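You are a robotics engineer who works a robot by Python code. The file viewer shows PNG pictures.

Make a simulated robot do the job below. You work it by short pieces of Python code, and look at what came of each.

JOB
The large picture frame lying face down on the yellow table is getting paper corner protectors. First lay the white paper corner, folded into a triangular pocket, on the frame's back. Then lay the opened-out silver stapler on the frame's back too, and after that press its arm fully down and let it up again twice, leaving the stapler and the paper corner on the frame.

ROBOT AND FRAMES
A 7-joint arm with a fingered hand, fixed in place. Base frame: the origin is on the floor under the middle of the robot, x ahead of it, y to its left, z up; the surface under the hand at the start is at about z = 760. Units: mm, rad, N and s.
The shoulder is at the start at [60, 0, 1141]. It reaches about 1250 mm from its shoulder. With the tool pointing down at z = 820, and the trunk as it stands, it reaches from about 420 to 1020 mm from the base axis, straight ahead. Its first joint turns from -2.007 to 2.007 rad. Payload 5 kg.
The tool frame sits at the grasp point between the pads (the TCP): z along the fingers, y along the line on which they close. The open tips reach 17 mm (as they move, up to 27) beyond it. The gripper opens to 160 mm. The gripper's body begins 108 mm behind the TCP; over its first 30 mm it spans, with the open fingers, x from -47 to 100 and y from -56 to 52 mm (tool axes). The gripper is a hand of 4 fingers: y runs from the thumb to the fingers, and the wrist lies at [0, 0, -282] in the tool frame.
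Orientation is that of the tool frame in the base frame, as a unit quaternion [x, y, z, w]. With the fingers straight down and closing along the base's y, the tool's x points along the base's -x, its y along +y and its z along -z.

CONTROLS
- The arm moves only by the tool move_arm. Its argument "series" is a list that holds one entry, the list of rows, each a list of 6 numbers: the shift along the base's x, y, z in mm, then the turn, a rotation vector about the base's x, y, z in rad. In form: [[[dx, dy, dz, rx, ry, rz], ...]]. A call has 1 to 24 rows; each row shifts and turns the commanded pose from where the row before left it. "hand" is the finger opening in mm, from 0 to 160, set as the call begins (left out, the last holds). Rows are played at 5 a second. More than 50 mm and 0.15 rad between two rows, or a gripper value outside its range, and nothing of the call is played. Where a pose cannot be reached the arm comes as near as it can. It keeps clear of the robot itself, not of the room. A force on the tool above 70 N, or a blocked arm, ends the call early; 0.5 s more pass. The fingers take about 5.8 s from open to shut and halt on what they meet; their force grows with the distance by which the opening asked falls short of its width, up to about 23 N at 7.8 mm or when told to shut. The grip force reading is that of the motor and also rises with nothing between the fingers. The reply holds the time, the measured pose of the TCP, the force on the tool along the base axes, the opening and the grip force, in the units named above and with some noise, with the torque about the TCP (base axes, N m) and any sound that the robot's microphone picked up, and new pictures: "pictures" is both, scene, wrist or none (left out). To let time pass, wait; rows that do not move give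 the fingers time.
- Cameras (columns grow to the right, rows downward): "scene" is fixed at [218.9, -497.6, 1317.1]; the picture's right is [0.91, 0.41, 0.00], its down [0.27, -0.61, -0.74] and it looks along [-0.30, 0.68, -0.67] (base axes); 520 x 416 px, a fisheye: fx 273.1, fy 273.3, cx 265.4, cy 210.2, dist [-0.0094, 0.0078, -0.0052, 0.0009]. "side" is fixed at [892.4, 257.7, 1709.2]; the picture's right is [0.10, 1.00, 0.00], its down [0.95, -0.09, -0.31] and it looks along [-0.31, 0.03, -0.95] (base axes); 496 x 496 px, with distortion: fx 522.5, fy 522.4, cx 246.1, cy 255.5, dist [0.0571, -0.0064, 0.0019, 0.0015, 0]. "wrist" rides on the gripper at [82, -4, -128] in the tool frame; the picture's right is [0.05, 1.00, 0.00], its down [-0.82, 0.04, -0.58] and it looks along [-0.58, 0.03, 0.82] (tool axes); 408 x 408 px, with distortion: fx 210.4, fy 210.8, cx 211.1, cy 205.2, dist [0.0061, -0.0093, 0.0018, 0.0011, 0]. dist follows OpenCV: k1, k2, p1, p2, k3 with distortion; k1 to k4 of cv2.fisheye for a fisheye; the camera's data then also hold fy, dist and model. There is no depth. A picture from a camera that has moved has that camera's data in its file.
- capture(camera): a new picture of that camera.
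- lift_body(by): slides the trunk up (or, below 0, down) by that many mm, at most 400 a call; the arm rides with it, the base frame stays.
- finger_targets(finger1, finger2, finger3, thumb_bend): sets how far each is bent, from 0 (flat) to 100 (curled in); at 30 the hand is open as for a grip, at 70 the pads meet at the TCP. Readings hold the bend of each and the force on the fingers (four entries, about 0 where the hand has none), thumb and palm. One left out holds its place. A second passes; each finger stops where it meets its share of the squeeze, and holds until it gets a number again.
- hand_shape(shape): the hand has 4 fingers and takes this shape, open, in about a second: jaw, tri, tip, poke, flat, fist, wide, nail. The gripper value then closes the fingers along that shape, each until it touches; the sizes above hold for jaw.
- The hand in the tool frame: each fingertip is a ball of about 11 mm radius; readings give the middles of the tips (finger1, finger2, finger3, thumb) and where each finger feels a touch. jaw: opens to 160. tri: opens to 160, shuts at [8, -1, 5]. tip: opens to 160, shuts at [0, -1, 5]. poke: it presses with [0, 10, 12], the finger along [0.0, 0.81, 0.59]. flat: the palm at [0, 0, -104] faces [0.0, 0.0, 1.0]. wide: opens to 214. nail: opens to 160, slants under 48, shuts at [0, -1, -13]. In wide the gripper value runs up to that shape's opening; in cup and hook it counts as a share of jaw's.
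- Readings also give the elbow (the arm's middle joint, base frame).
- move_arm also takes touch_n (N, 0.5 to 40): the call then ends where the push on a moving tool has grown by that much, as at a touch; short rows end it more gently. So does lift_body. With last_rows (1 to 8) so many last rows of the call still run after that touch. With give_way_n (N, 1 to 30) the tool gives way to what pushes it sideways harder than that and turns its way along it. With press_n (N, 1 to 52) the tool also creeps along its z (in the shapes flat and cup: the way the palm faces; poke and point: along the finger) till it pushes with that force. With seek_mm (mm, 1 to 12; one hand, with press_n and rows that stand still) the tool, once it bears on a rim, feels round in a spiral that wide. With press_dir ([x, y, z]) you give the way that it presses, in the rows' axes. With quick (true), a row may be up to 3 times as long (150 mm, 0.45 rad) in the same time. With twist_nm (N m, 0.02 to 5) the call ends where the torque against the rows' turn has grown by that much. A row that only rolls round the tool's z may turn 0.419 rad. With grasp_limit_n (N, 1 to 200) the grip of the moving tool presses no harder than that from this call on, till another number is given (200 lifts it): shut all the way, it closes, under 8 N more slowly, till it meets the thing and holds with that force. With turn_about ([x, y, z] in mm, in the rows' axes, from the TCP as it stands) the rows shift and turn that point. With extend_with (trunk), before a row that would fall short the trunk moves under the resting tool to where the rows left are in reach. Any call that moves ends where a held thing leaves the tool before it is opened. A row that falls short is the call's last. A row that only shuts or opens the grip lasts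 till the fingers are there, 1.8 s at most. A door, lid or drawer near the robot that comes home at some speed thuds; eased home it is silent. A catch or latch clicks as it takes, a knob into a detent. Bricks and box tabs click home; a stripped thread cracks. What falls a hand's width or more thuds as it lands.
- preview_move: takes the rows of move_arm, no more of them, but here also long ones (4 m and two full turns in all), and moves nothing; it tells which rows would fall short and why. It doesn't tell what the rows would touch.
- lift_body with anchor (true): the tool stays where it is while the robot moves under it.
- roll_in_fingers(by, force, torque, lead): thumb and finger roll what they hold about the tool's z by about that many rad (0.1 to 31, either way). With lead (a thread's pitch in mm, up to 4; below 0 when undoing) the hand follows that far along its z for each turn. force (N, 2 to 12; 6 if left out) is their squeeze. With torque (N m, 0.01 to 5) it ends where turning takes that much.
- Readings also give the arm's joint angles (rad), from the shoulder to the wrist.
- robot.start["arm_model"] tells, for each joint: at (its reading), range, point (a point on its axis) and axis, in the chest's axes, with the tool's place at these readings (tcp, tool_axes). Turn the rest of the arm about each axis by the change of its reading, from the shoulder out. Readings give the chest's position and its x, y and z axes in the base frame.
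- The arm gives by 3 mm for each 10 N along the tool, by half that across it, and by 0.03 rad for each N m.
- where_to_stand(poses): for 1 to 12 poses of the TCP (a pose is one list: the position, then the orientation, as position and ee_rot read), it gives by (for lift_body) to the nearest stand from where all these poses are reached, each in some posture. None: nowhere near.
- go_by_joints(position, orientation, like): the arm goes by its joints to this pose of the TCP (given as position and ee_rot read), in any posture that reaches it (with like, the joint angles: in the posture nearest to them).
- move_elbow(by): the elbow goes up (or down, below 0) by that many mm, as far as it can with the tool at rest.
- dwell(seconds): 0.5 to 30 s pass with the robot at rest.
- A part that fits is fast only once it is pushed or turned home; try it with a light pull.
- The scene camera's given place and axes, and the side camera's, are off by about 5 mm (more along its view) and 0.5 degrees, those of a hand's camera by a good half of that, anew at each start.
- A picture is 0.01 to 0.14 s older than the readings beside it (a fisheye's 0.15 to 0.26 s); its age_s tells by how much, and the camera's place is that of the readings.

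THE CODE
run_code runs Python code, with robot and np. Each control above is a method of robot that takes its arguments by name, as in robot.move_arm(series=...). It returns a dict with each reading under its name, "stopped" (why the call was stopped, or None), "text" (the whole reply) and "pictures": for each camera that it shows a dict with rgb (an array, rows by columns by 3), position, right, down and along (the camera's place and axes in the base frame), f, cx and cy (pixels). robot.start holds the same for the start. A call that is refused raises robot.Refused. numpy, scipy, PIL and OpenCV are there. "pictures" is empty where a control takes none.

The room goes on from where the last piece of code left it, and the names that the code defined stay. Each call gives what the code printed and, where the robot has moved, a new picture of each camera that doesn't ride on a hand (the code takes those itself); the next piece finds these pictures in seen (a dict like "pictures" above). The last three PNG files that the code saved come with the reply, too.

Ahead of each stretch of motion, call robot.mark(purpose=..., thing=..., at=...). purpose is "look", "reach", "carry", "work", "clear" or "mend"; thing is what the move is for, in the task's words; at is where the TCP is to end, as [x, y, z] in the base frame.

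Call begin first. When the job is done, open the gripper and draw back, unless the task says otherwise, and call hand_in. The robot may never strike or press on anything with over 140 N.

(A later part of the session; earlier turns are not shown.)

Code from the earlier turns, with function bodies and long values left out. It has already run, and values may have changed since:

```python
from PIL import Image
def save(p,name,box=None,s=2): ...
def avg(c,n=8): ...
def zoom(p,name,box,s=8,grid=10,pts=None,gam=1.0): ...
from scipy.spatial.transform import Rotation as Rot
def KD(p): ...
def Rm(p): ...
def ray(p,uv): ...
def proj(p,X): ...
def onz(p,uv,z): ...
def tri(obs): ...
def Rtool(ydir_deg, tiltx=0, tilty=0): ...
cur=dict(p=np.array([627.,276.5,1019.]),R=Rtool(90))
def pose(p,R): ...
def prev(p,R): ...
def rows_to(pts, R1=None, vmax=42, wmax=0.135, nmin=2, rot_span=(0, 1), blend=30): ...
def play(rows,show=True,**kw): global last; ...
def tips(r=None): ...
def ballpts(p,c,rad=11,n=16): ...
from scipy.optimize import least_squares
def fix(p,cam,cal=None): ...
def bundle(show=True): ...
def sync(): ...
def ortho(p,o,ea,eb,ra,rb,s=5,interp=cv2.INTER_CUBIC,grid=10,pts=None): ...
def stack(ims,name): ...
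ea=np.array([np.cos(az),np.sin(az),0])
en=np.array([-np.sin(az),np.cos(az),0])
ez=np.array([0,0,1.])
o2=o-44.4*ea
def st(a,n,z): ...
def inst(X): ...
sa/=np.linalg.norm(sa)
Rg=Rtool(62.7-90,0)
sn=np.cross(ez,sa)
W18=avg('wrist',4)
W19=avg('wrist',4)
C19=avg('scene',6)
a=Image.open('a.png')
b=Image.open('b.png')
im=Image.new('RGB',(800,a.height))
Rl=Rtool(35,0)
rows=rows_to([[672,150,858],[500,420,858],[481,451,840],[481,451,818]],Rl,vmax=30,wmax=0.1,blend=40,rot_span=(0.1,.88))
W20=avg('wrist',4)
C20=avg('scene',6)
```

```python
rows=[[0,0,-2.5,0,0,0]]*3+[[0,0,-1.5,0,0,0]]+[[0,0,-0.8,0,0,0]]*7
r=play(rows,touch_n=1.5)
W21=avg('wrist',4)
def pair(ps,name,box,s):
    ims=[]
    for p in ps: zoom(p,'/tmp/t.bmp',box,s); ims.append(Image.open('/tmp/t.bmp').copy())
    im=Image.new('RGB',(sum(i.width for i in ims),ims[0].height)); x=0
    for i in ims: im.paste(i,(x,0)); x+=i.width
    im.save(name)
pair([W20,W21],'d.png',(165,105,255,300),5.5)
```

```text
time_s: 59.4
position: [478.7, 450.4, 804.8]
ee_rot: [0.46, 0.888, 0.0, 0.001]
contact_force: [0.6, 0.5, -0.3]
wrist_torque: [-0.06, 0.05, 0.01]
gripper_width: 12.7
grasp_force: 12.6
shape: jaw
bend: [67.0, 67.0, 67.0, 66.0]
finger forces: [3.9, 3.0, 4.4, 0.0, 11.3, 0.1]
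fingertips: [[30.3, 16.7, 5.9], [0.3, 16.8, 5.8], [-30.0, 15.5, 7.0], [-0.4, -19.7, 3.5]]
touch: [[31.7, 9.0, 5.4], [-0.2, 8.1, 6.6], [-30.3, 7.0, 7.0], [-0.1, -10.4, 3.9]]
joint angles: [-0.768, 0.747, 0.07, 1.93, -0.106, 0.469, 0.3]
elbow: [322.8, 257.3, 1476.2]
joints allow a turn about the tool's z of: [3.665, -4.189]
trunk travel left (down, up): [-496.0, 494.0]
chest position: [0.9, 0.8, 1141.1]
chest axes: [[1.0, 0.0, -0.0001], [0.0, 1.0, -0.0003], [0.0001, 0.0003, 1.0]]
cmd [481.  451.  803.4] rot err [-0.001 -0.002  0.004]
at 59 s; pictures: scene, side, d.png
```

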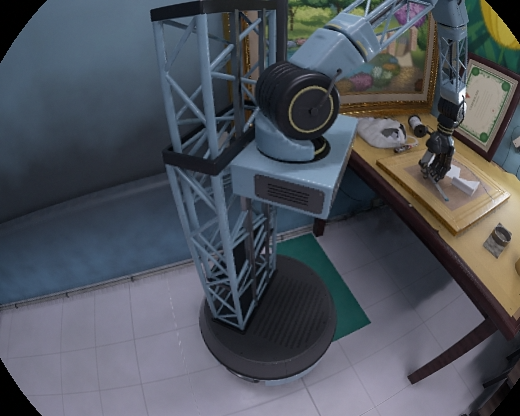

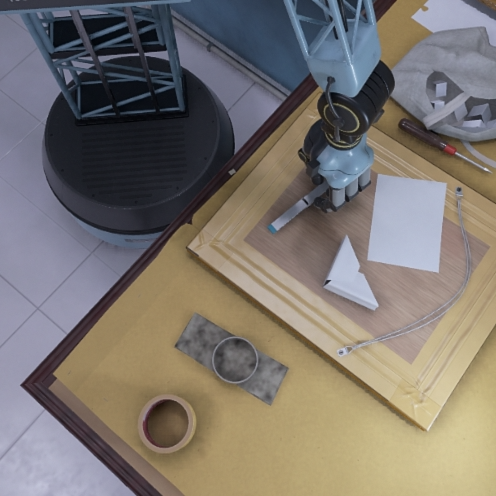

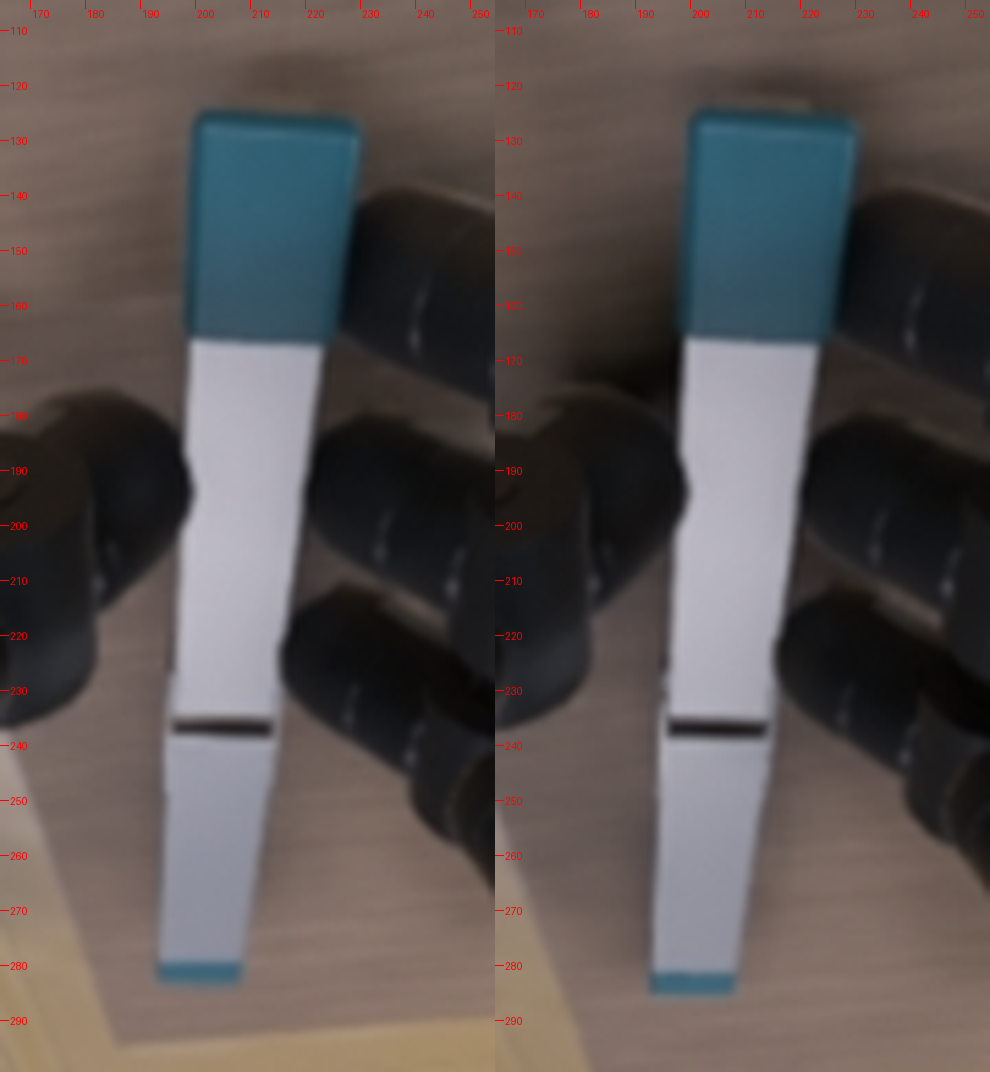

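```python
r=play([[0,0,-0.7,0,0,0]]*6,touch_n=1.5)
W22=avg('wrist',4)
pair([W21,W22],'d.png',(165,105,255,300),5.5)
```

```text
time_s: 61.4
position: [479.5, 450.8, 801.6]
ee_rot: [0.46, 0.888, 0.0, 0.001]
contact_force: [0.5, -0.7, 1.2]
wrist_torque: [-0.03, -0.01, -0.02]
gripper_width: 12.7
grasp_force: 11.8
shape: jaw
bend: [67.0, 67.0, 67.0, 66.0]
finger forces: [4.1, 3.2, 4.6, 0.0, 11.7, 0.1]
fingertips: [[30.3, 16.7, 5.9], [0.3, 16.8, 5.8], [-30.0, 15.5, 7.0], [-0.4, -19.7, 3.5]]
touch: [[31.2, 8.8, 6.0], [0.2, 7.6, 6.0], [-30.3, 7.7, 6.4], [0.0, -10.0, 3.9]]
joint angles: [-0.768, 0.752, 0.068, 1.93, -0.108, 0.464, 0.302]
elbow: [325.2, 261.3, 1475.6]
joints allow a turn about the tool's z of: [3.665, -4.189]
trunk travel left (down, up): [-496.0, 494.0]
chest position: [0.8, 0.8, 1141.1]
chest axes: [[1.0, 0.0, 0.0], [0.0, 1.0, -0.0002], [0.0, 0.0002, 1.0]]
stopped in row 6: the force on the tool changed by as much as was asked; the commanded pose now lies on the row's line, as far along as the tool got
cmd [479.5 450.8 801.6] rot err [0. 0. 0.]
at 61 s; pictures: scene, side, d.png
```

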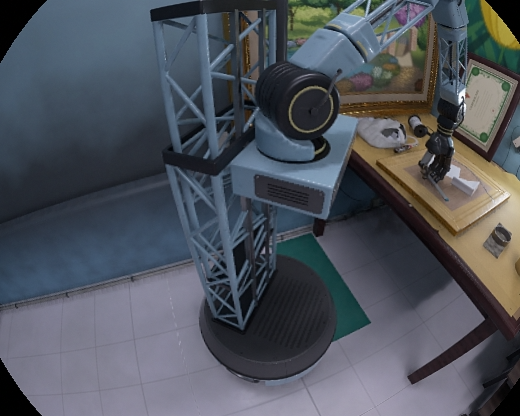

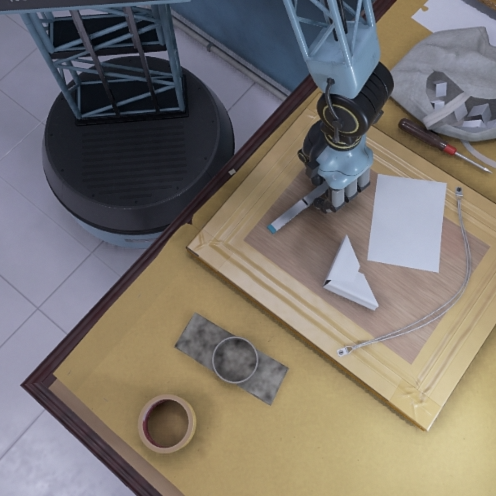

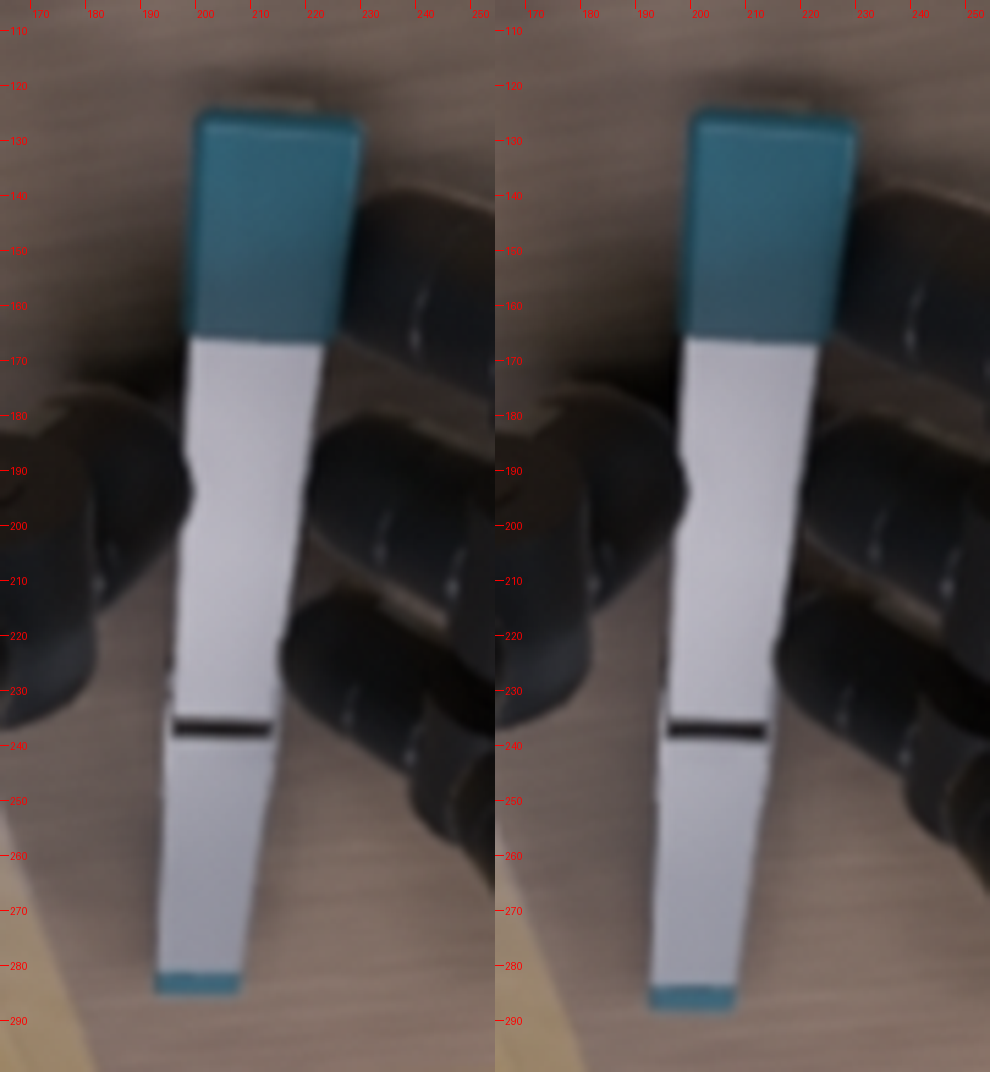

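```python
pad=onz(fix(W22,'wrist'),(213.5,146.5),805.5); print(pad)
hov=pad-Rl.apply([0,10,0]); hov[2]=843
robot.mark(purpose='clear',thing='silver stapler',at=hov.round().tolist())
rows=np.vstack([np.zeros((5,6)),rows_to([cur['p']+[0,0,41],hov],vmax=12,blend=14)])
r=play(rows,hand=30,grasp_limit_n=200)
robot.mark(purpose='reach',thing="stapler's arm",at=[float(hov[0]),float(hov[1]),823])
last=robot.hand_shape(shape='poke'); print(last['text'])
print(tips())
W23=avg('wrist',6);S23=avg('side',6);C23=avg('scene',6)
zoom(W23,'b.png',(100,90,320,310),5,grid=10)
zoom(C23,'c.png',(400,130,500,230),10)
zoom(S23,'a.png',(255,130,385,250),8)
```

```text
[455.408 482.778 805.5  ]
time_s: 65.5
position: [447.6, 477.1, 842.1]
ee_rot: [0.46, 0.888, 0.0, 0.001]
contact_force: [0.4, -0.1, -0.2]
wrist_torque: [0.0, 0.01, 0.02]
gripper_width: 28.1
grasp_force: 0.1
shape: jaw
bend: [63.0, 62.0, 62.0, 63.0]
finger forces: [0.0, 0.1, 0.0, 0.1, 0.0, 0.0]
fingertips: [[30.4, 24.9, 7.1], [-0.2, 25.7, 7.3], [-30.7, 26.0, 7.3], [-0.8, -27.4, 5.3]]
joint angles: [-0.831, 0.681, 0.073, 1.941, -0.096, 0.524, 0.358]
elbow: [292.1, 256.2, 1502.0]
joints allow a turn about the tool's z of: [3.665, -4.189]
trunk travel left (down, up): [-496.0, 494.0]
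chest position: [0.9, 0.8, 1141.1]
chest axes: [[1.0, -0.0001, -0.0001], [0.0001, 1.0, -0.0003], [0.0001, 0.0003, 1.0]]
cmd [447.217 477.042 843.   ] rot err [0. 0. 0.]
time_s: 67.1
position: [446.9, 477.3, 844.5]
ee_rot: [0.46, 0.888, 0.0, 0.0]
contact_force: [-0.2, -0.4, 0.2]
wrist_torque: [-0.02, 0.03, 0.03]
gripper_width: 0.2
grasp_force: 0.2
shape: poke
bend: [81.0, 77.0, 80.0, 89.0]
finger forces: [0.0, 0.1, 0.1, 0.0, 0.0, 0.0]
fingertips: [[29.1, 12.5, -38.5], [-0.8, 17.1, -33.2], [-29.5, 11.3, -34.8], [0.0, -0.4, 1.9]]
joint angles: [-0.831, 0.681, 0.075, 1.939, -0.096, 0.525, 0.358]
elbow: [292.1, 256.2, 1502.0]
trunk travel left (down, up): [-496.0, 494.0]
chest position: [0.9, 0.8, 1141.1]
chest axes: [[1.0, 0.0, -0.0001], [0.0, 1.0, -0.0003], [0.0001, 0.0003, 1.0]]
[[440.324 508.281 883.   ]
 [461.329 486.511 877.7  ]
 [473.148 459.722 879.3  ]
 [446.573 477.069 842.6  ]]
at 67 s; pictures: scene, side, b.png, c.png, a.png
```

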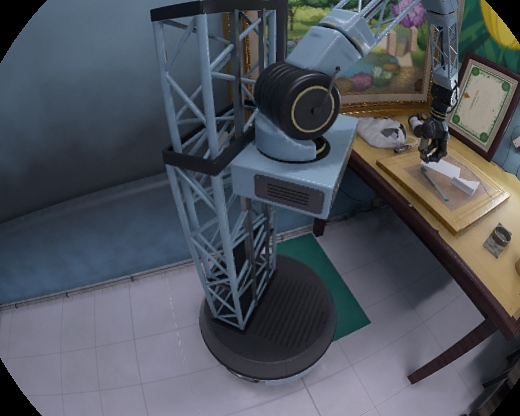

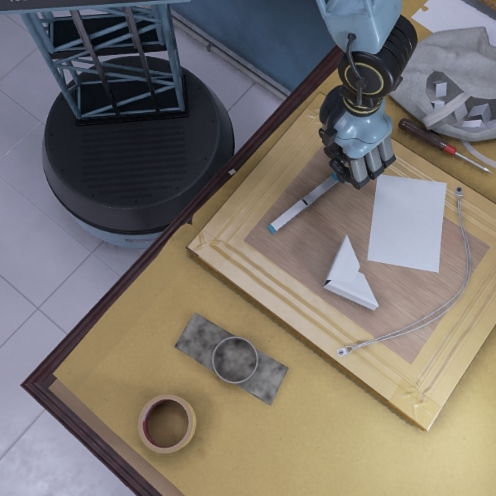

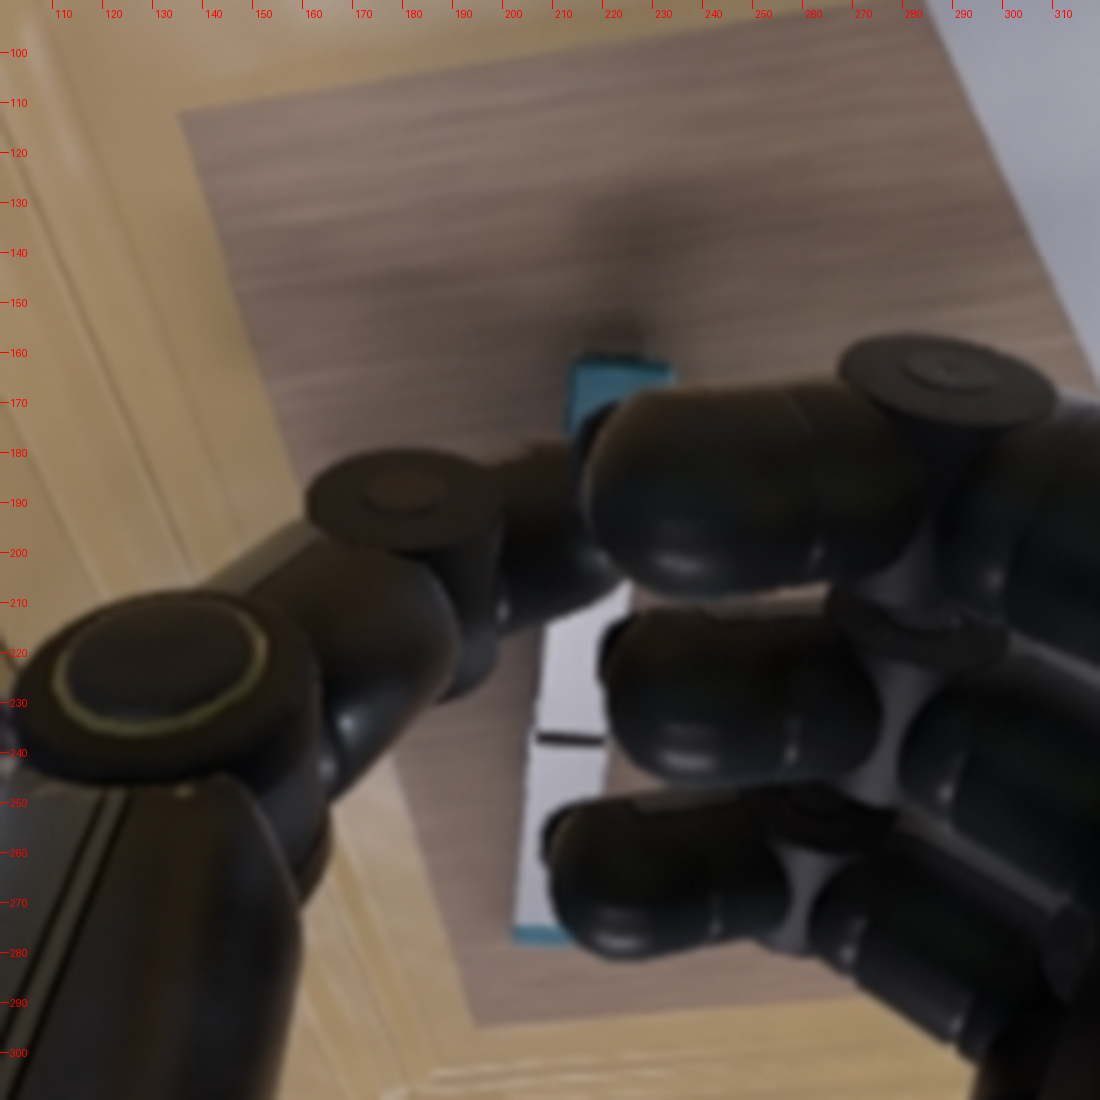

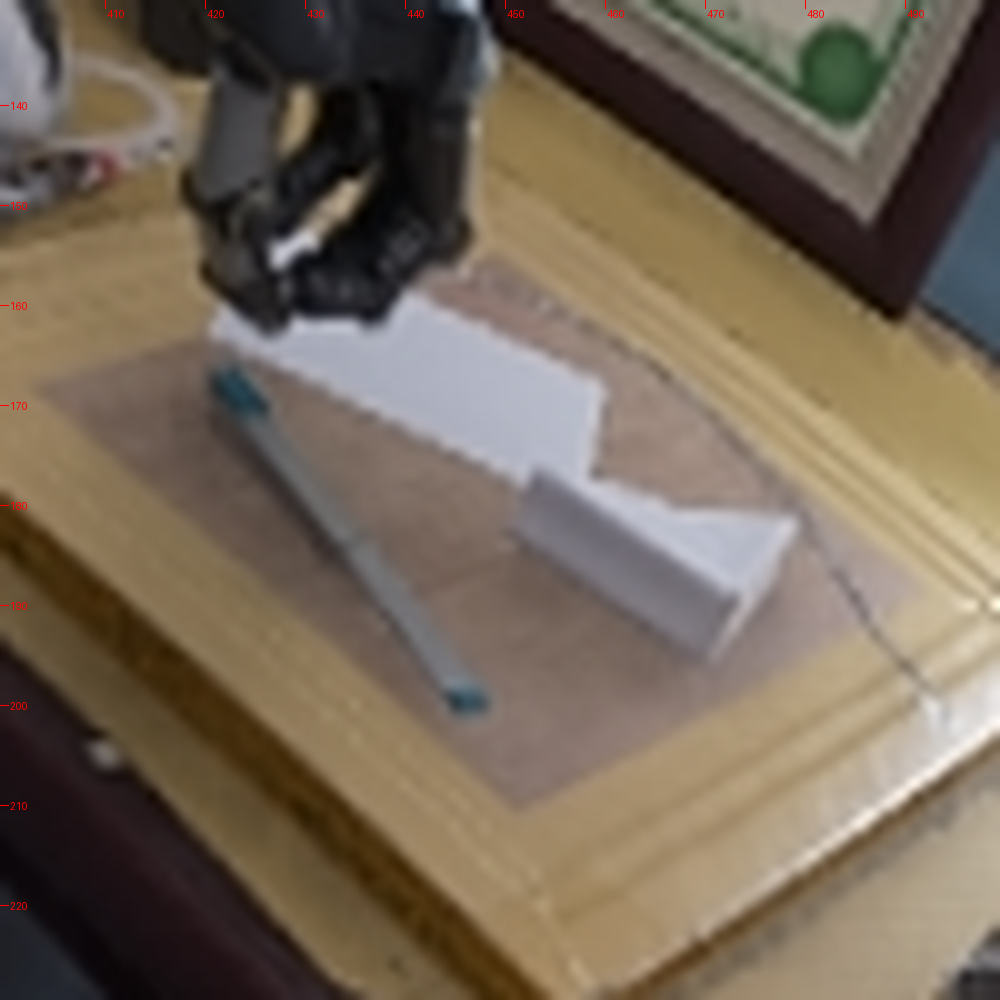

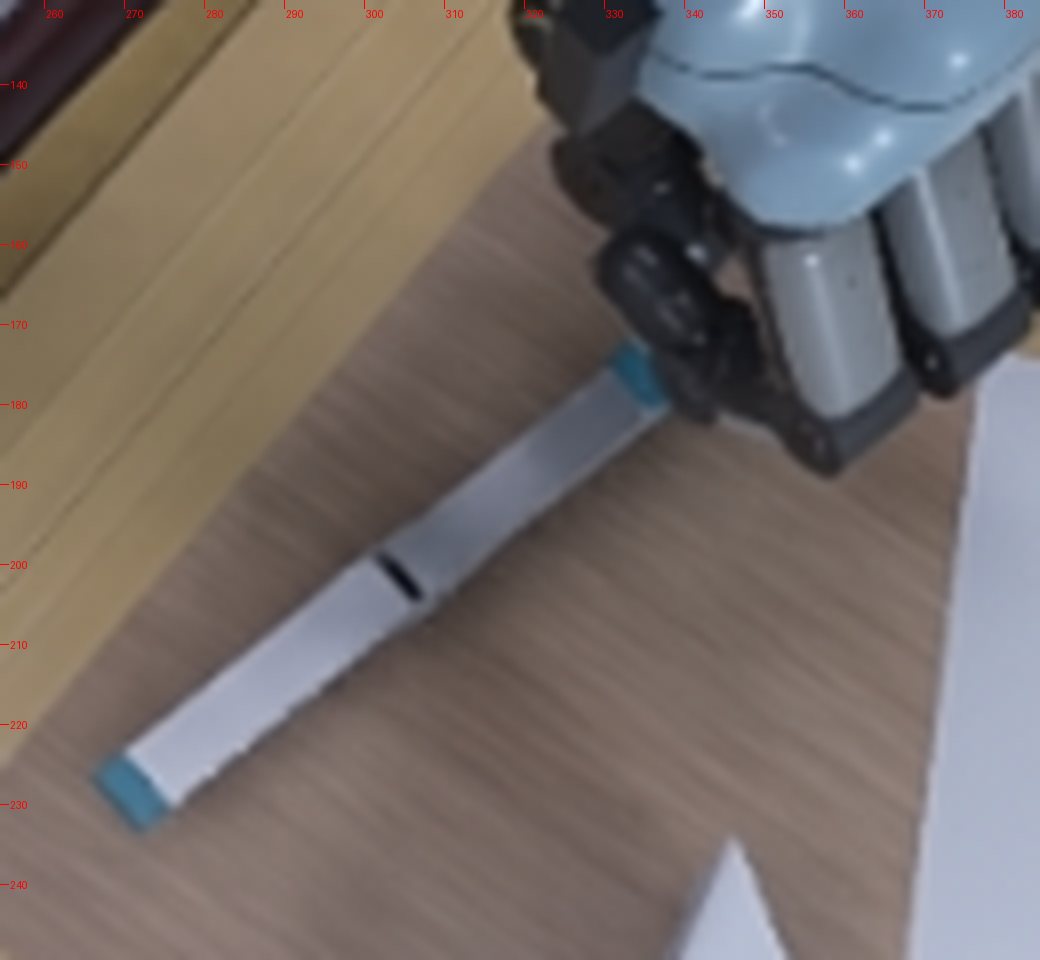

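```python
w,s_=fix(W23,'wrist'),fix(S23,'side'); w2=fix(W22,'wrist')
print('gap',tri([(w,(213.5,237.3)),(s_,(304,201.5)),(w2,(205,237.5))]))
print('front',onz(w,(223.7,161.7),805.5),onz(w2,(215,125.7),805.5),tri([(w,(223.7,161.7)),(w2,(215,125.7))]))
print('rear',onz(w2,(211.7,166.5),804),onz(s_,(334,177.5),804))
F=onz(w,(223.7,161.7),805.5); Gp=onz(w,(213.5,237.3),794.5); d=(F-Gp)*[1,1,0]; print(np.linalg.norm(d)); d/=np.linalg.norm(d)
pad2=F-13*d; print(pad2,pad, Rl.inv().apply(pad2-np.array(last['position'])))
```

```text
gap (array([504.1, 409.4, 793.2]), [0.5, 0.3, 0.6])
front [449.332 491.768 805.5  ] [448.587 492.707 805.5  ] (array([447.4, 493.8, 811.8]), [0.1, 0.1])
rear [463.03  471.367 804.   ] [464.609 470.81  804.   ]
98.40573639840677
[456.529 480.942 805.5  ] [455.408 482.778 805.5  ] [-2.54   9.976 39.   ]
at 67 s; pictures: none, as the robot has not moved
```

```python
sync()
tgt=np.array([456.2,481.5,824.5])
robot.mark(purpose='reach',thing="stapler's arm",at=[456,481.5,820])
rows=np.vstack([rows_to([tgt+[0,0,8],tgt],vmax=5,blend=8),[[0,0,-1,0,0,0]]*10])
r=play(rows,touch_n=1.5)
print(tips()[3])
W24=avg('wrist',5)
pair([W23,W24],'d.png',(150,140,260,310),5.5)
```

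```text
time_s: 69.8
position: [457.1, 482.2, 822.6]
ee_rot: [0.46, 0.888, 0.0, 0.0]
contact_force: [-0.9, -1.5, 1.8]
wrist_torque: [0.01, -0.02, -0.01]
gripper_width: 0.2
grasp_force: 0.1
shape: poke
bend: [81.0, 80.0, 81.0, 35.0]
finger forces: [0.0, 0.0, 0.1, 0.0, 2.0, 0.1]
fingertips: [[29.8, 14.8, -38.8], [-0.1, 14.3, -39.4], [-29.8, 14.3, -38.8], [0.4, 0.8, 2.8]]
touch: [-, -, -, [8.1, 4.7, 19.5]]
joint angles: [-0.826, 0.724, 0.072, 1.913, -0.099, 0.508, 0.353]
elbow: [302.8, 268.7, 1484.7]
joints allow a turn about the tool's z of: [3.665, -4.189]
trunk travel left (down, up): [-496.0, 494.0]
chest position: [0.8, 0.7, 1141.1]
chest axes: [[1.0, 0.0, 0.0], [0.0, 1.0, -0.0002], [0.0, 0.0002, 1.0]]
stopped in row 11: the force on the tool changed by as much as was asked; the commanded pose now lies on the row's line, as far along as the tool got
cmd [457.1 482.2 822.6] rot err [0. 0. 0.]
[457.523 482.988 819.8  ]
at 70 s; pictures: scene, side, d.png
```

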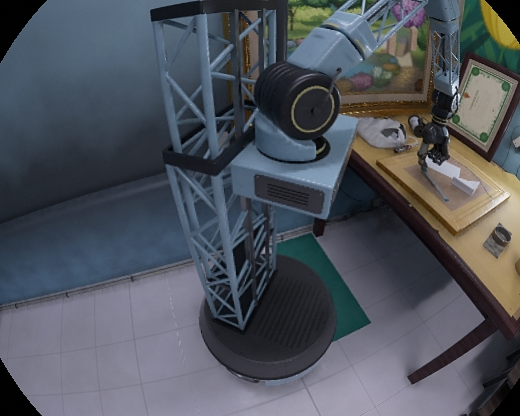

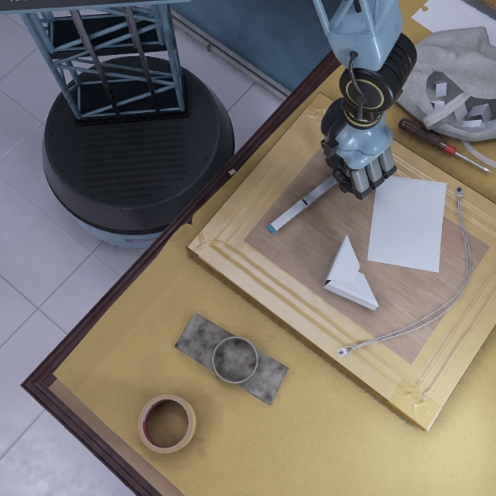

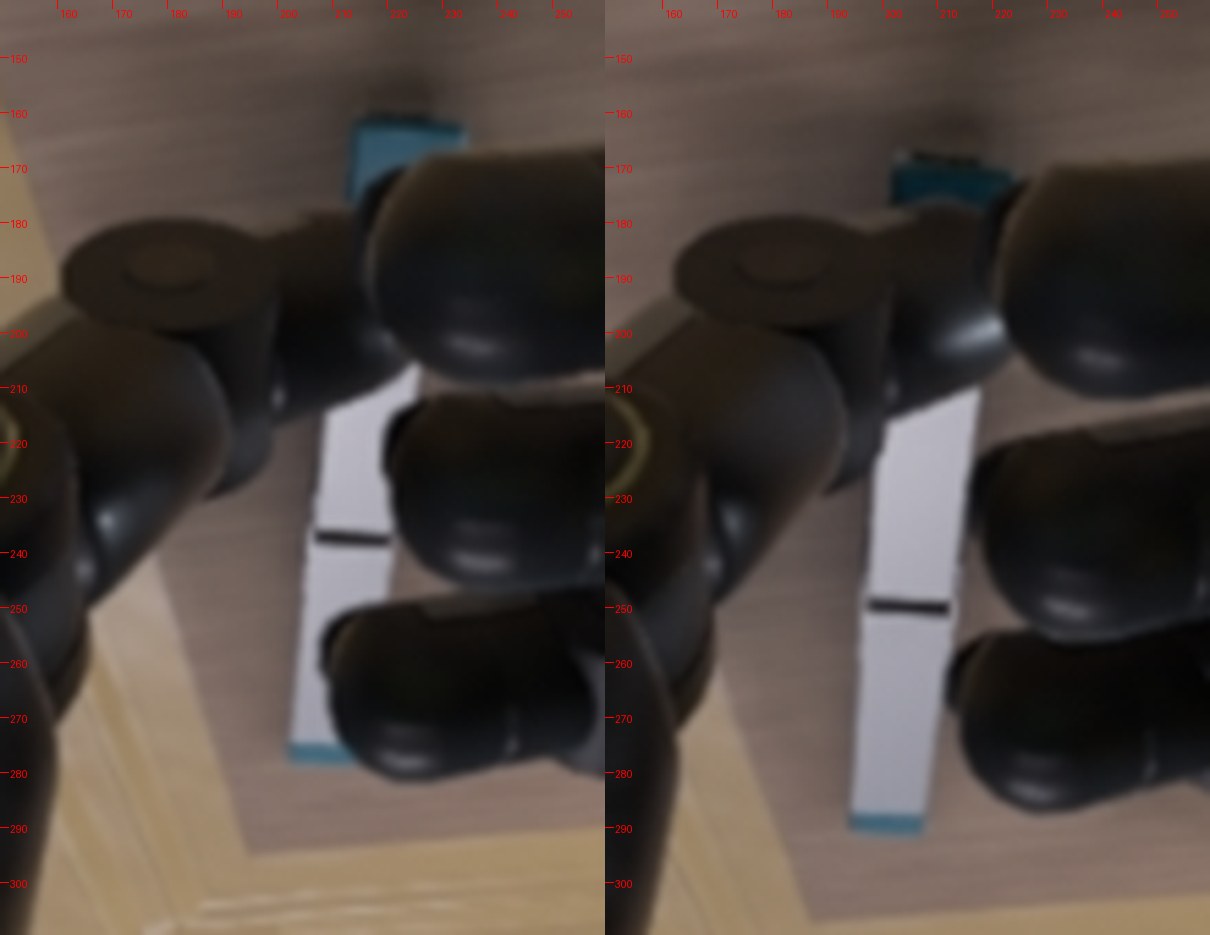

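```python
w=fix(W24,'wrist'); Rn=Rot.from_quat(last['ee_rot']); pn=np.array(last['position'])
def intool(X): return Rn.inv().apply(np.array(X)-pn)
print('cam',intool(W24['position']),intool(w['position']))
print('pad left',intool(onz(w,(201.8,173),802)),'gap',intool(onz(w,(205,250),794)),'tail',intool(onz(w,(201,289.5),787)),'nose',intool(onz(w,(211,168.5),790)))
print('cap edges',intool(onz(w,(201,217),799)),intool(onz(w,(217.5,217),799)))
zoom(W24,'d.png',(180,150,240,225),13)
```

```text
cam [  81.881   -5.345 -126.2  ] [  83.23    -4.651 -125.05 ]
pad left [ 8.753 -7.95  20.6  ] gap [-85.58   -2.433  28.6  ] tail [-168.633   -5.031   35.6  ] nose [ 7.091 -0.79  32.6  ]
cap edges [-36.998  -7.608  23.6  ] [-36.234   7.324  23.6  ]
at 70 s; pictures: d.png
```

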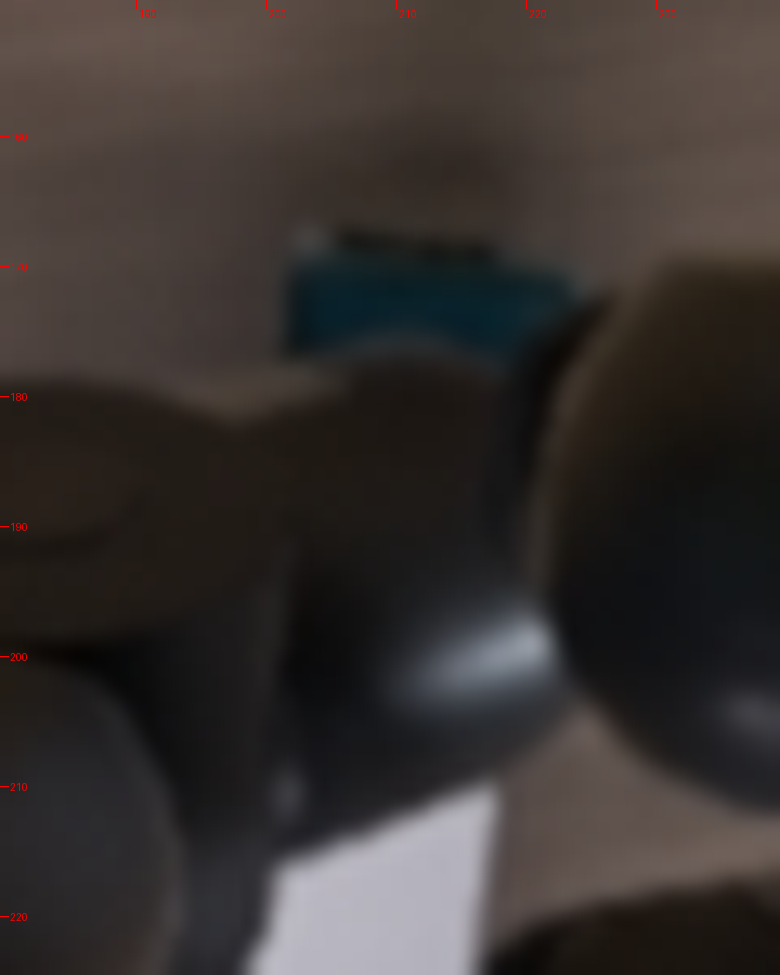

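```python
sh=Rl.apply([-7,-5,0])
robot.mark(purpose='work',thing="stapler's arm",at=[457,473.5,812])
rows=[np.r_[0,0,3,0,0,0],np.r_[0,0,3,0,0,0],np.r_[sh*.25+[0,0,1],0,0,0],np.r_[sh*.4,0,0,0],np.r_[sh*.35+[0,0,-1],0,0,0]]+[[0,0,-1.5,0,0,0]]*10
r=play(rows,touch_n=5)
W25=avg('wrist',5)
w=fix(W25,'wrist'); Rn=Rot.from_quat(last['ee_rot']); pn=np.array(last['position'])
pair([W24,W25],'d.png',(160,140,260,310),6)
```

```text
time_s: 72.9
position: [455.0, 472.0, 820.6]
ee_rot: [0.46, 0.888, 0.0, 0.0]
contact_force: [0.2, -1.2, 2.6]
wrist_torque: [0.0, 0.04, -0.01]
gripper_width: 0.2
grasp_force: 0.1
shape: poke
bend: [81.0, 80.0, 81.0, 35.0]
finger forces: [0.0, 0.0, 0.0, 0.0, 2.9, 0.0]
fingertips: [[29.8, 14.8, -38.8], [-0.1, 14.3, -39.4], [-29.8, 14.3, -38.8], [0.4, 0.8, 2.8]]
touch: [-, -, -, [7.1, 4.6, 18.1]]
joint angles: [-0.817, 0.719, 0.072, 1.932, -0.099, 0.494, 0.344]
elbow: [306.5, 264.4, 1486.8]
joints allow a turn about the tool's z of: [3.665, -4.189]
trunk travel left (down, up): [-496.0, 494.0]
chest position: [0.8, 0.7, 1141.1]
chest axes: [[1.0, 0.0, 0.0], [0.0, 1.0, -0.0001], [0.0, 0.0001, 1.0]]
stopped in row 13: the force on the tool changed by as much as was asked; the commanded pose now lies on the row's line, as far along as the tool got
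cmd [455.  472.  820.6] rot err [0. 0. 0.]
at 73 s; pictures: scene, side, d.png
```

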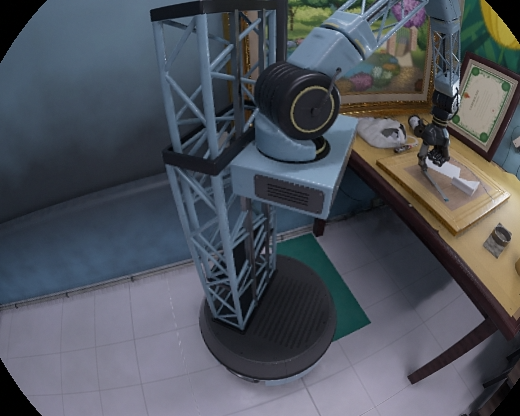

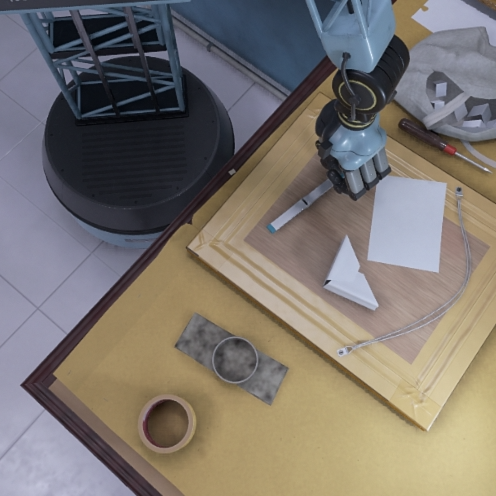

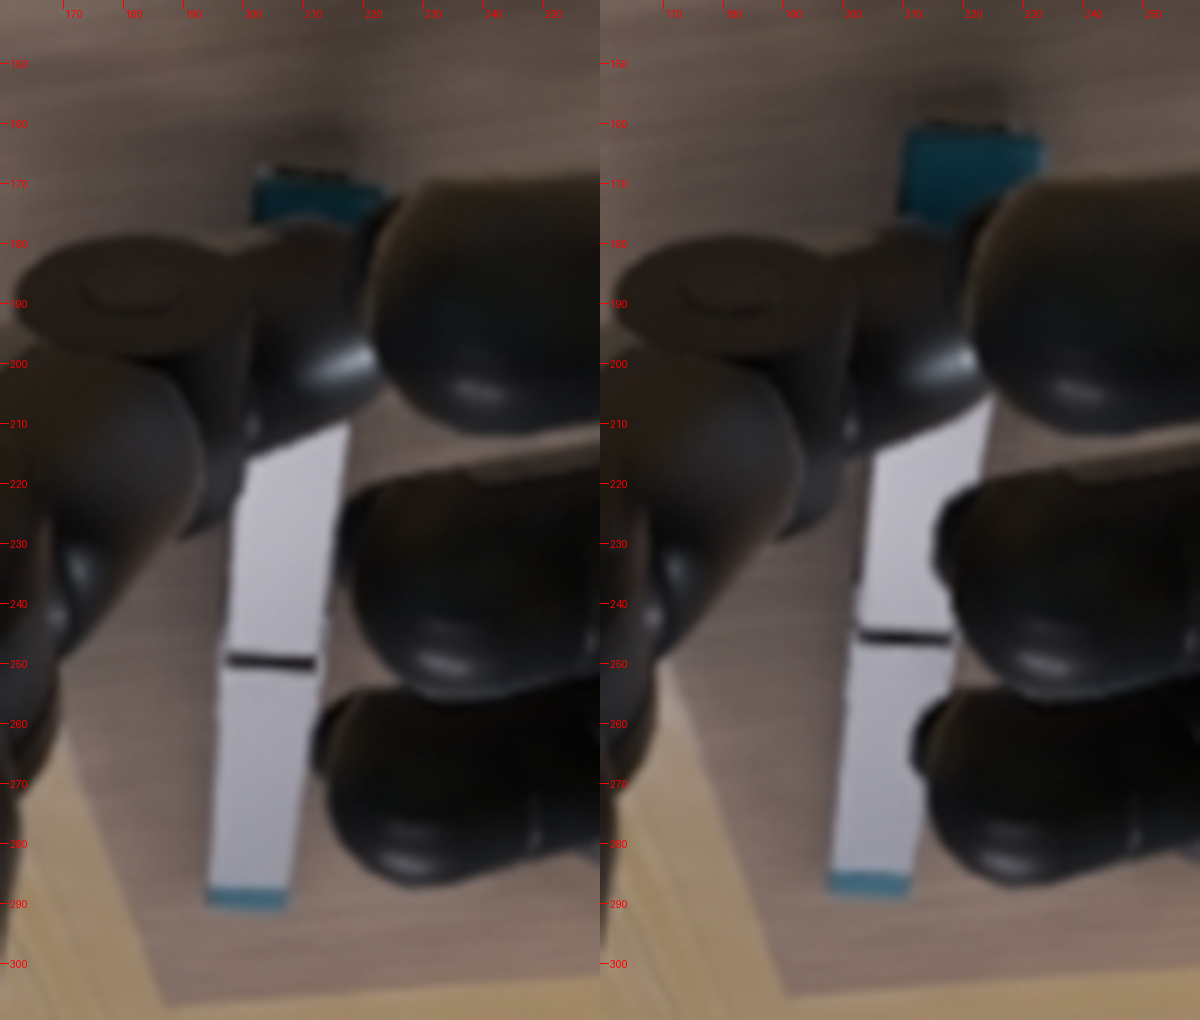

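```python
LOG=[];PIC=[W25]
def step(d,n=2):
    r=play([[0,0,-d/n,0,0,0]]*n,show=False)
    LOG.append((cur['p'][2],r['position'][2],r['contact_force'][2],r['finger forces'][4]))
    print(round(cur['p'][2],1),r['position'],r['contact_force'],r['finger forces'][4],r['fingertips'][3],r.get('touch'),r['stopped'],[l for l in r['text'].split('\n') if 'sound' in l or 'click' in l or 'heard' in l])
    PIC.append(avg('wrist',4))
    return r
for i in range(3):
    r=step(4)
    if r['contact_force'][2]>24 or r['stopped']: break
pair(PIC,'d.png',(185,140,245,300),5.2)
```

```text
816.6 [456.0, 472.7, 819.5] [-1.4, -0.7, 9.3] 9.7 [0.4, 0.8, 2.8] [None, None, None, [8.4, 5.9, 18.3]] None []
812.6 [456.2, 473.0, 817.7] [-4.3, -2.1, 18.4] 18.4 [0.8, 1.8, 2.4] [None, None, None, [7.7, 6.3, 17.7]] None []
808.6 [456.8, 473.5, 818.1] [-4.8, -3.4, 24.4] 24.1 [0.8, 1.8, 2.4] [None, None, None, [7.9, 6.3, 17.1]] None []
at 75 s; pictures: scene, side, d.png
```

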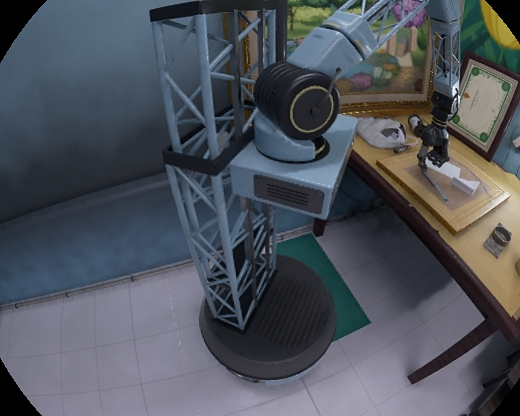

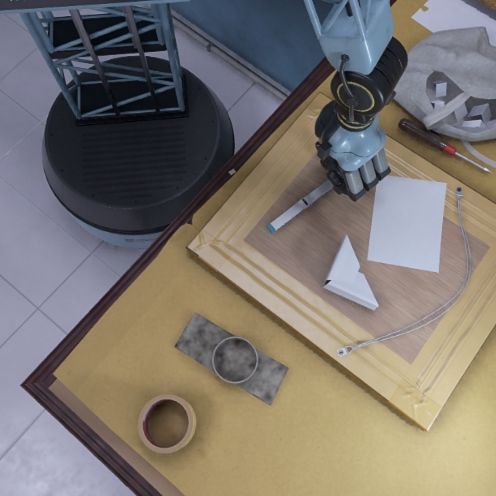

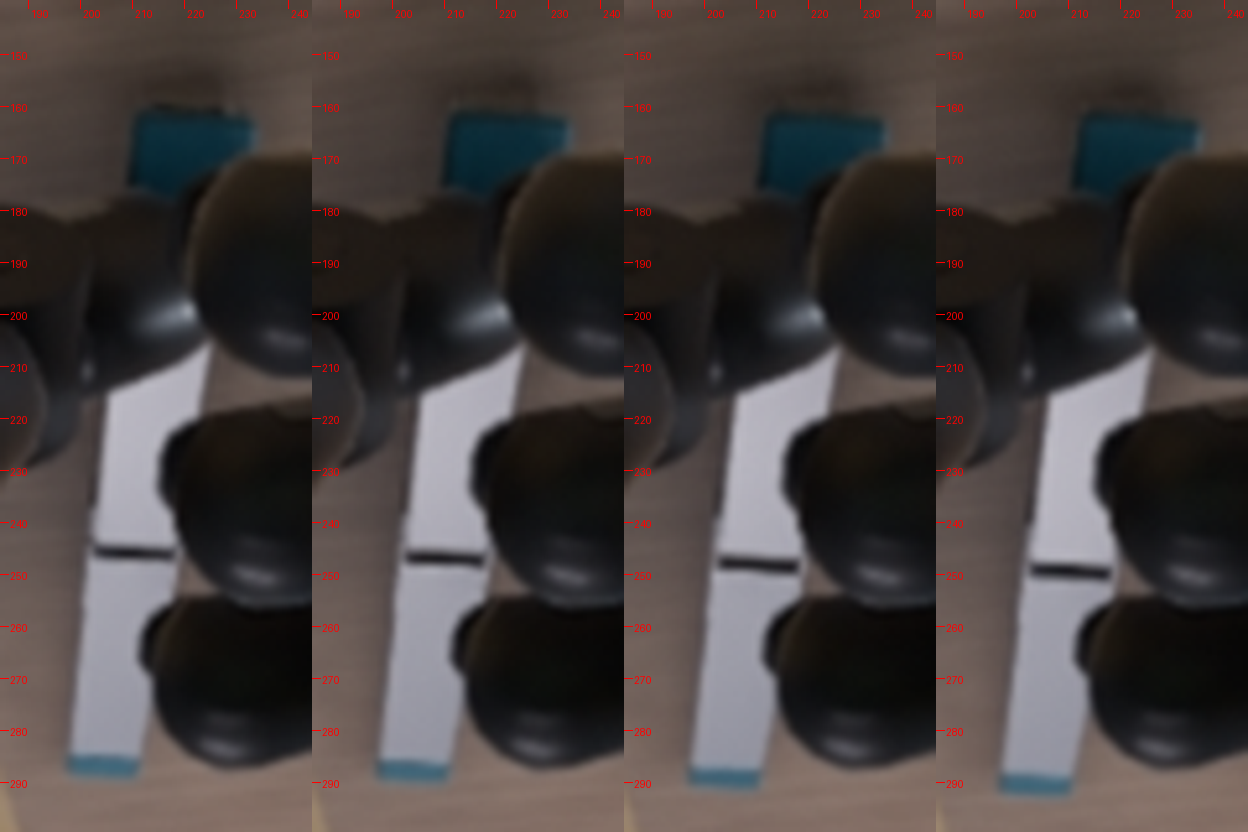

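```python
from scipy.ndimage import map_coordinates,gaussian_filter
def gray(p,ch=None):
    a=p['rgb'].astype(float)
    return gaussian_filter(a.mean(2) if ch is None else a[...,2]-a[...,0],0.7)
def shift(p0,p1,box,ch=None,init=(0,0)):
    g0,g1=gray(p0,ch),gray(p1,ch)
    Y,X=np.mgrid[box[1]:box[3],box[0]:box[2]]; a=g0[Y,X]; a=(a-a.mean())/a.std()
    def f(s):
        b=map_coordinates(g1,[Y+s[1],X+s[0]],order=3); return ((b-b.mean())/b.std()-a).ravel()
    best=min(((np.sum(f((i,j))**2),i,j) for i in range(-5,6,2) for j in range(-3,9,1)))
    return least_squares(f,np.array(best[1:],float)+.01,diff_step=None).x
FEAT={'gap':((203,240,214,253),794.),'tail':((194,280,215,294),787.)}
zoom(W25,'d.png',(0,0,408,408),2.7,grid=20,gam=0.7)
```

```text
at 75 s; pictures: d.png
```

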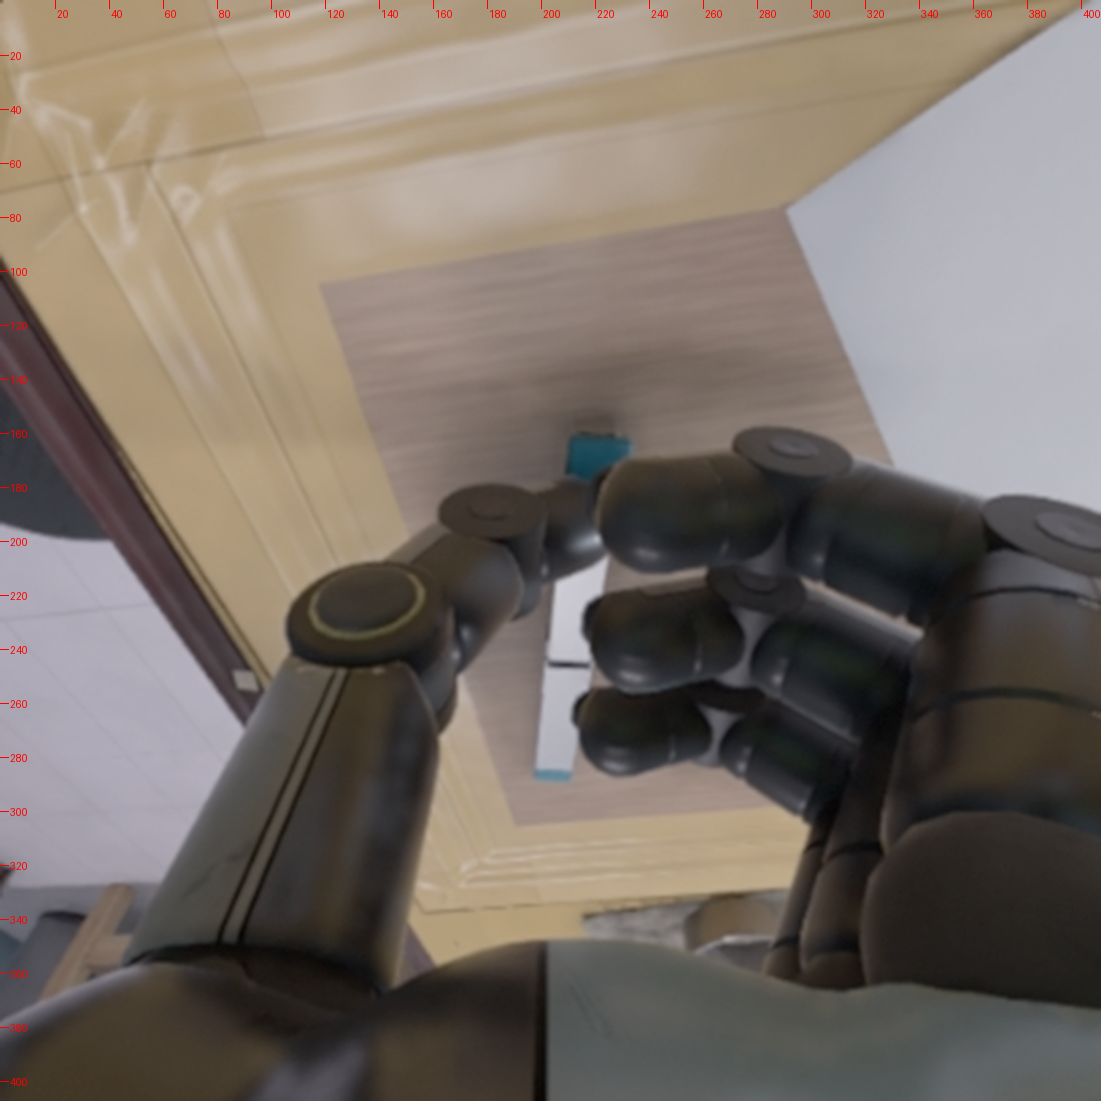

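```python
FE=[((119,105),782),((291,77),783),((191,305),782),((204,287),787),((56,61),787),((90,251),760),((156,336),788)]
w0=fix(W25,'wrist')
def travel(p,ref=W25):
    X=[onz(w0,uv,z) for uv,z in FE]
    U=[np.array(uv)+shift(ref,p,(uv[0]-6,uv[1]-6,uv[0]+7,uv[1]+7)) for uv,z in FE]
    f=lambda c:(proj(fix(w0,'e',{'e':c}),X)-U).ravel()
    s=least_squares(f,np.zeros(6),loss='soft_l1',f_scale=.15,x_scale=[1,1,1,.005,.005,.005]); w=fix(w0,'e',{'e':s.x})
    uv=np.array([214,162.]); sh=shift(ref,p,(205,155,226,169),ch=1)
    P0_=onz(w0,uv,801); ax=Rl.apply([1,0,0]); ay=Rl.apply([0,1,0])
    g=least_squares(lambda q:proj(w,P0_+q[0]*(-ez+0.15*ax)+q[1]*ay)[0]-uv-sh,[0,0]).x
    uv=np.array([208,246.]); sh2=shift(ref,p,(203,240,214,253)); P1_=onz(w0,uv,794)
    h=least_squares(lambda q:proj(w,P1_-q[0]*ez+q[1]*ay)[0]-uv-sh2,[0,0]).x
    print('cam',Rl.inv().apply(w['position']-w0['position']).round(2),'res',np.abs(s.fun).mean().round(2),'pad down/side',g.round(2),'padpx',sh.round(2),'hinge',h.round(2))
    return g[0]
for p in PIC[1:]: travel(p)
```

```text
cam [-0.01  0.02  0.99] res 0.07 pad down/side [1.07 0.46] padpx [0.42 0.11] hinge [ 0.13 -0.1 ]
cam [-0.06 -0.32  2.27] res 0.1 pad down/side [2.18 0.81] padpx [1.1  0.31] hinge [ 0.19 -0.22]
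cam [ 0.03 -0.71  3.6 ] res 0.09 pad down/side [3.84 1.49] padpx [1.95 0.27] hinge [ 0.08 -0.  ]
at 75 s; pictures: none, as the robot has not moved
```

```python
ay=Rl.apply([0,1,0])
def step(d,side=0,n=2):
    r=play([np.r_[(-d*ez+side*ay)/n,0,0,0]]*n,show=False)
    print(round(cur['p'][2],1),r['position'],'Ftool',Rl.inv().apply(r['contact_force']).round(1),r['finger forces'][4],r['fingertips'][3],r.get('touch'),r['stopped'],[k for k in r if k not in robot.start])
    PIC.append(avg('wrist',4)); t=travel(PIC[-1]); LOG.append((cur['p'][2],t,r['finger forces'][4]))
    return r
r=step(4,-1.6)
print(r['text'])
pair([PIC[0],PIC[-2],PIC[-1]],'d.png',(190,145,245,260),7.5)
```

```text
804.6 [455.8, 473.0, 814.4] Ftool [  0.5  -2.2 -26.6] 27.0 [0.5, 3.3, 3.6] [None, None, None, [5.4, 7.7, 17.5]] None ['touch', "joints allow a turn about the tool's z of"]
cam [ 0.11 -2.37  5.59] res 0.11 pad down/side [5.9  1.36] padpx [3.07 0.36] hinge [ 0.15 -0.5 ]
time_s: 76.1
position: [455.8, 473.0, 814.4]
ee_rot: [0.46, 0.888, 0.006, -0.002]
contact_force: [-2.1, -0.9, 26.6]
wrist_torque: [0.26, 0.0, 0.03]
gripper_width: 0.2
grasp_force: 0.1
shape: poke
bend: [81.0, 80.0, 81.0, 35.0]
finger forces: [0.1, 0.1, 0.0, 0.0, 27.0, 0.0]
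fingertips: [[29.8, 14.8, -38.8], [-0.1, 14.3, -39.4], [-29.8, 14.3, -38.8], [0.5, 3.3, 3.6]]
touch: [-, -, -, [5.4, 7.7, 17.5]]
joint angles: [-0.815, 0.73, 0.073, 1.937, -0.099, 0.469, 0.344]
elbow: [306.3, 265.2, 1484.1]
joints allow a turn about the tool's z of: [3.665, -4.189]
trunk travel left (down, up): [-496.0, 494.0]
chest position: [-1.9, -1.4, 1141.9]
chest axes: [[1.0, 0.0001, 0.0009], [-0.0001, 1.0, 0.0008], [-0.0009, -0.0008, 1.0]]
at 76 s; pictures: scene, side, d.png
```

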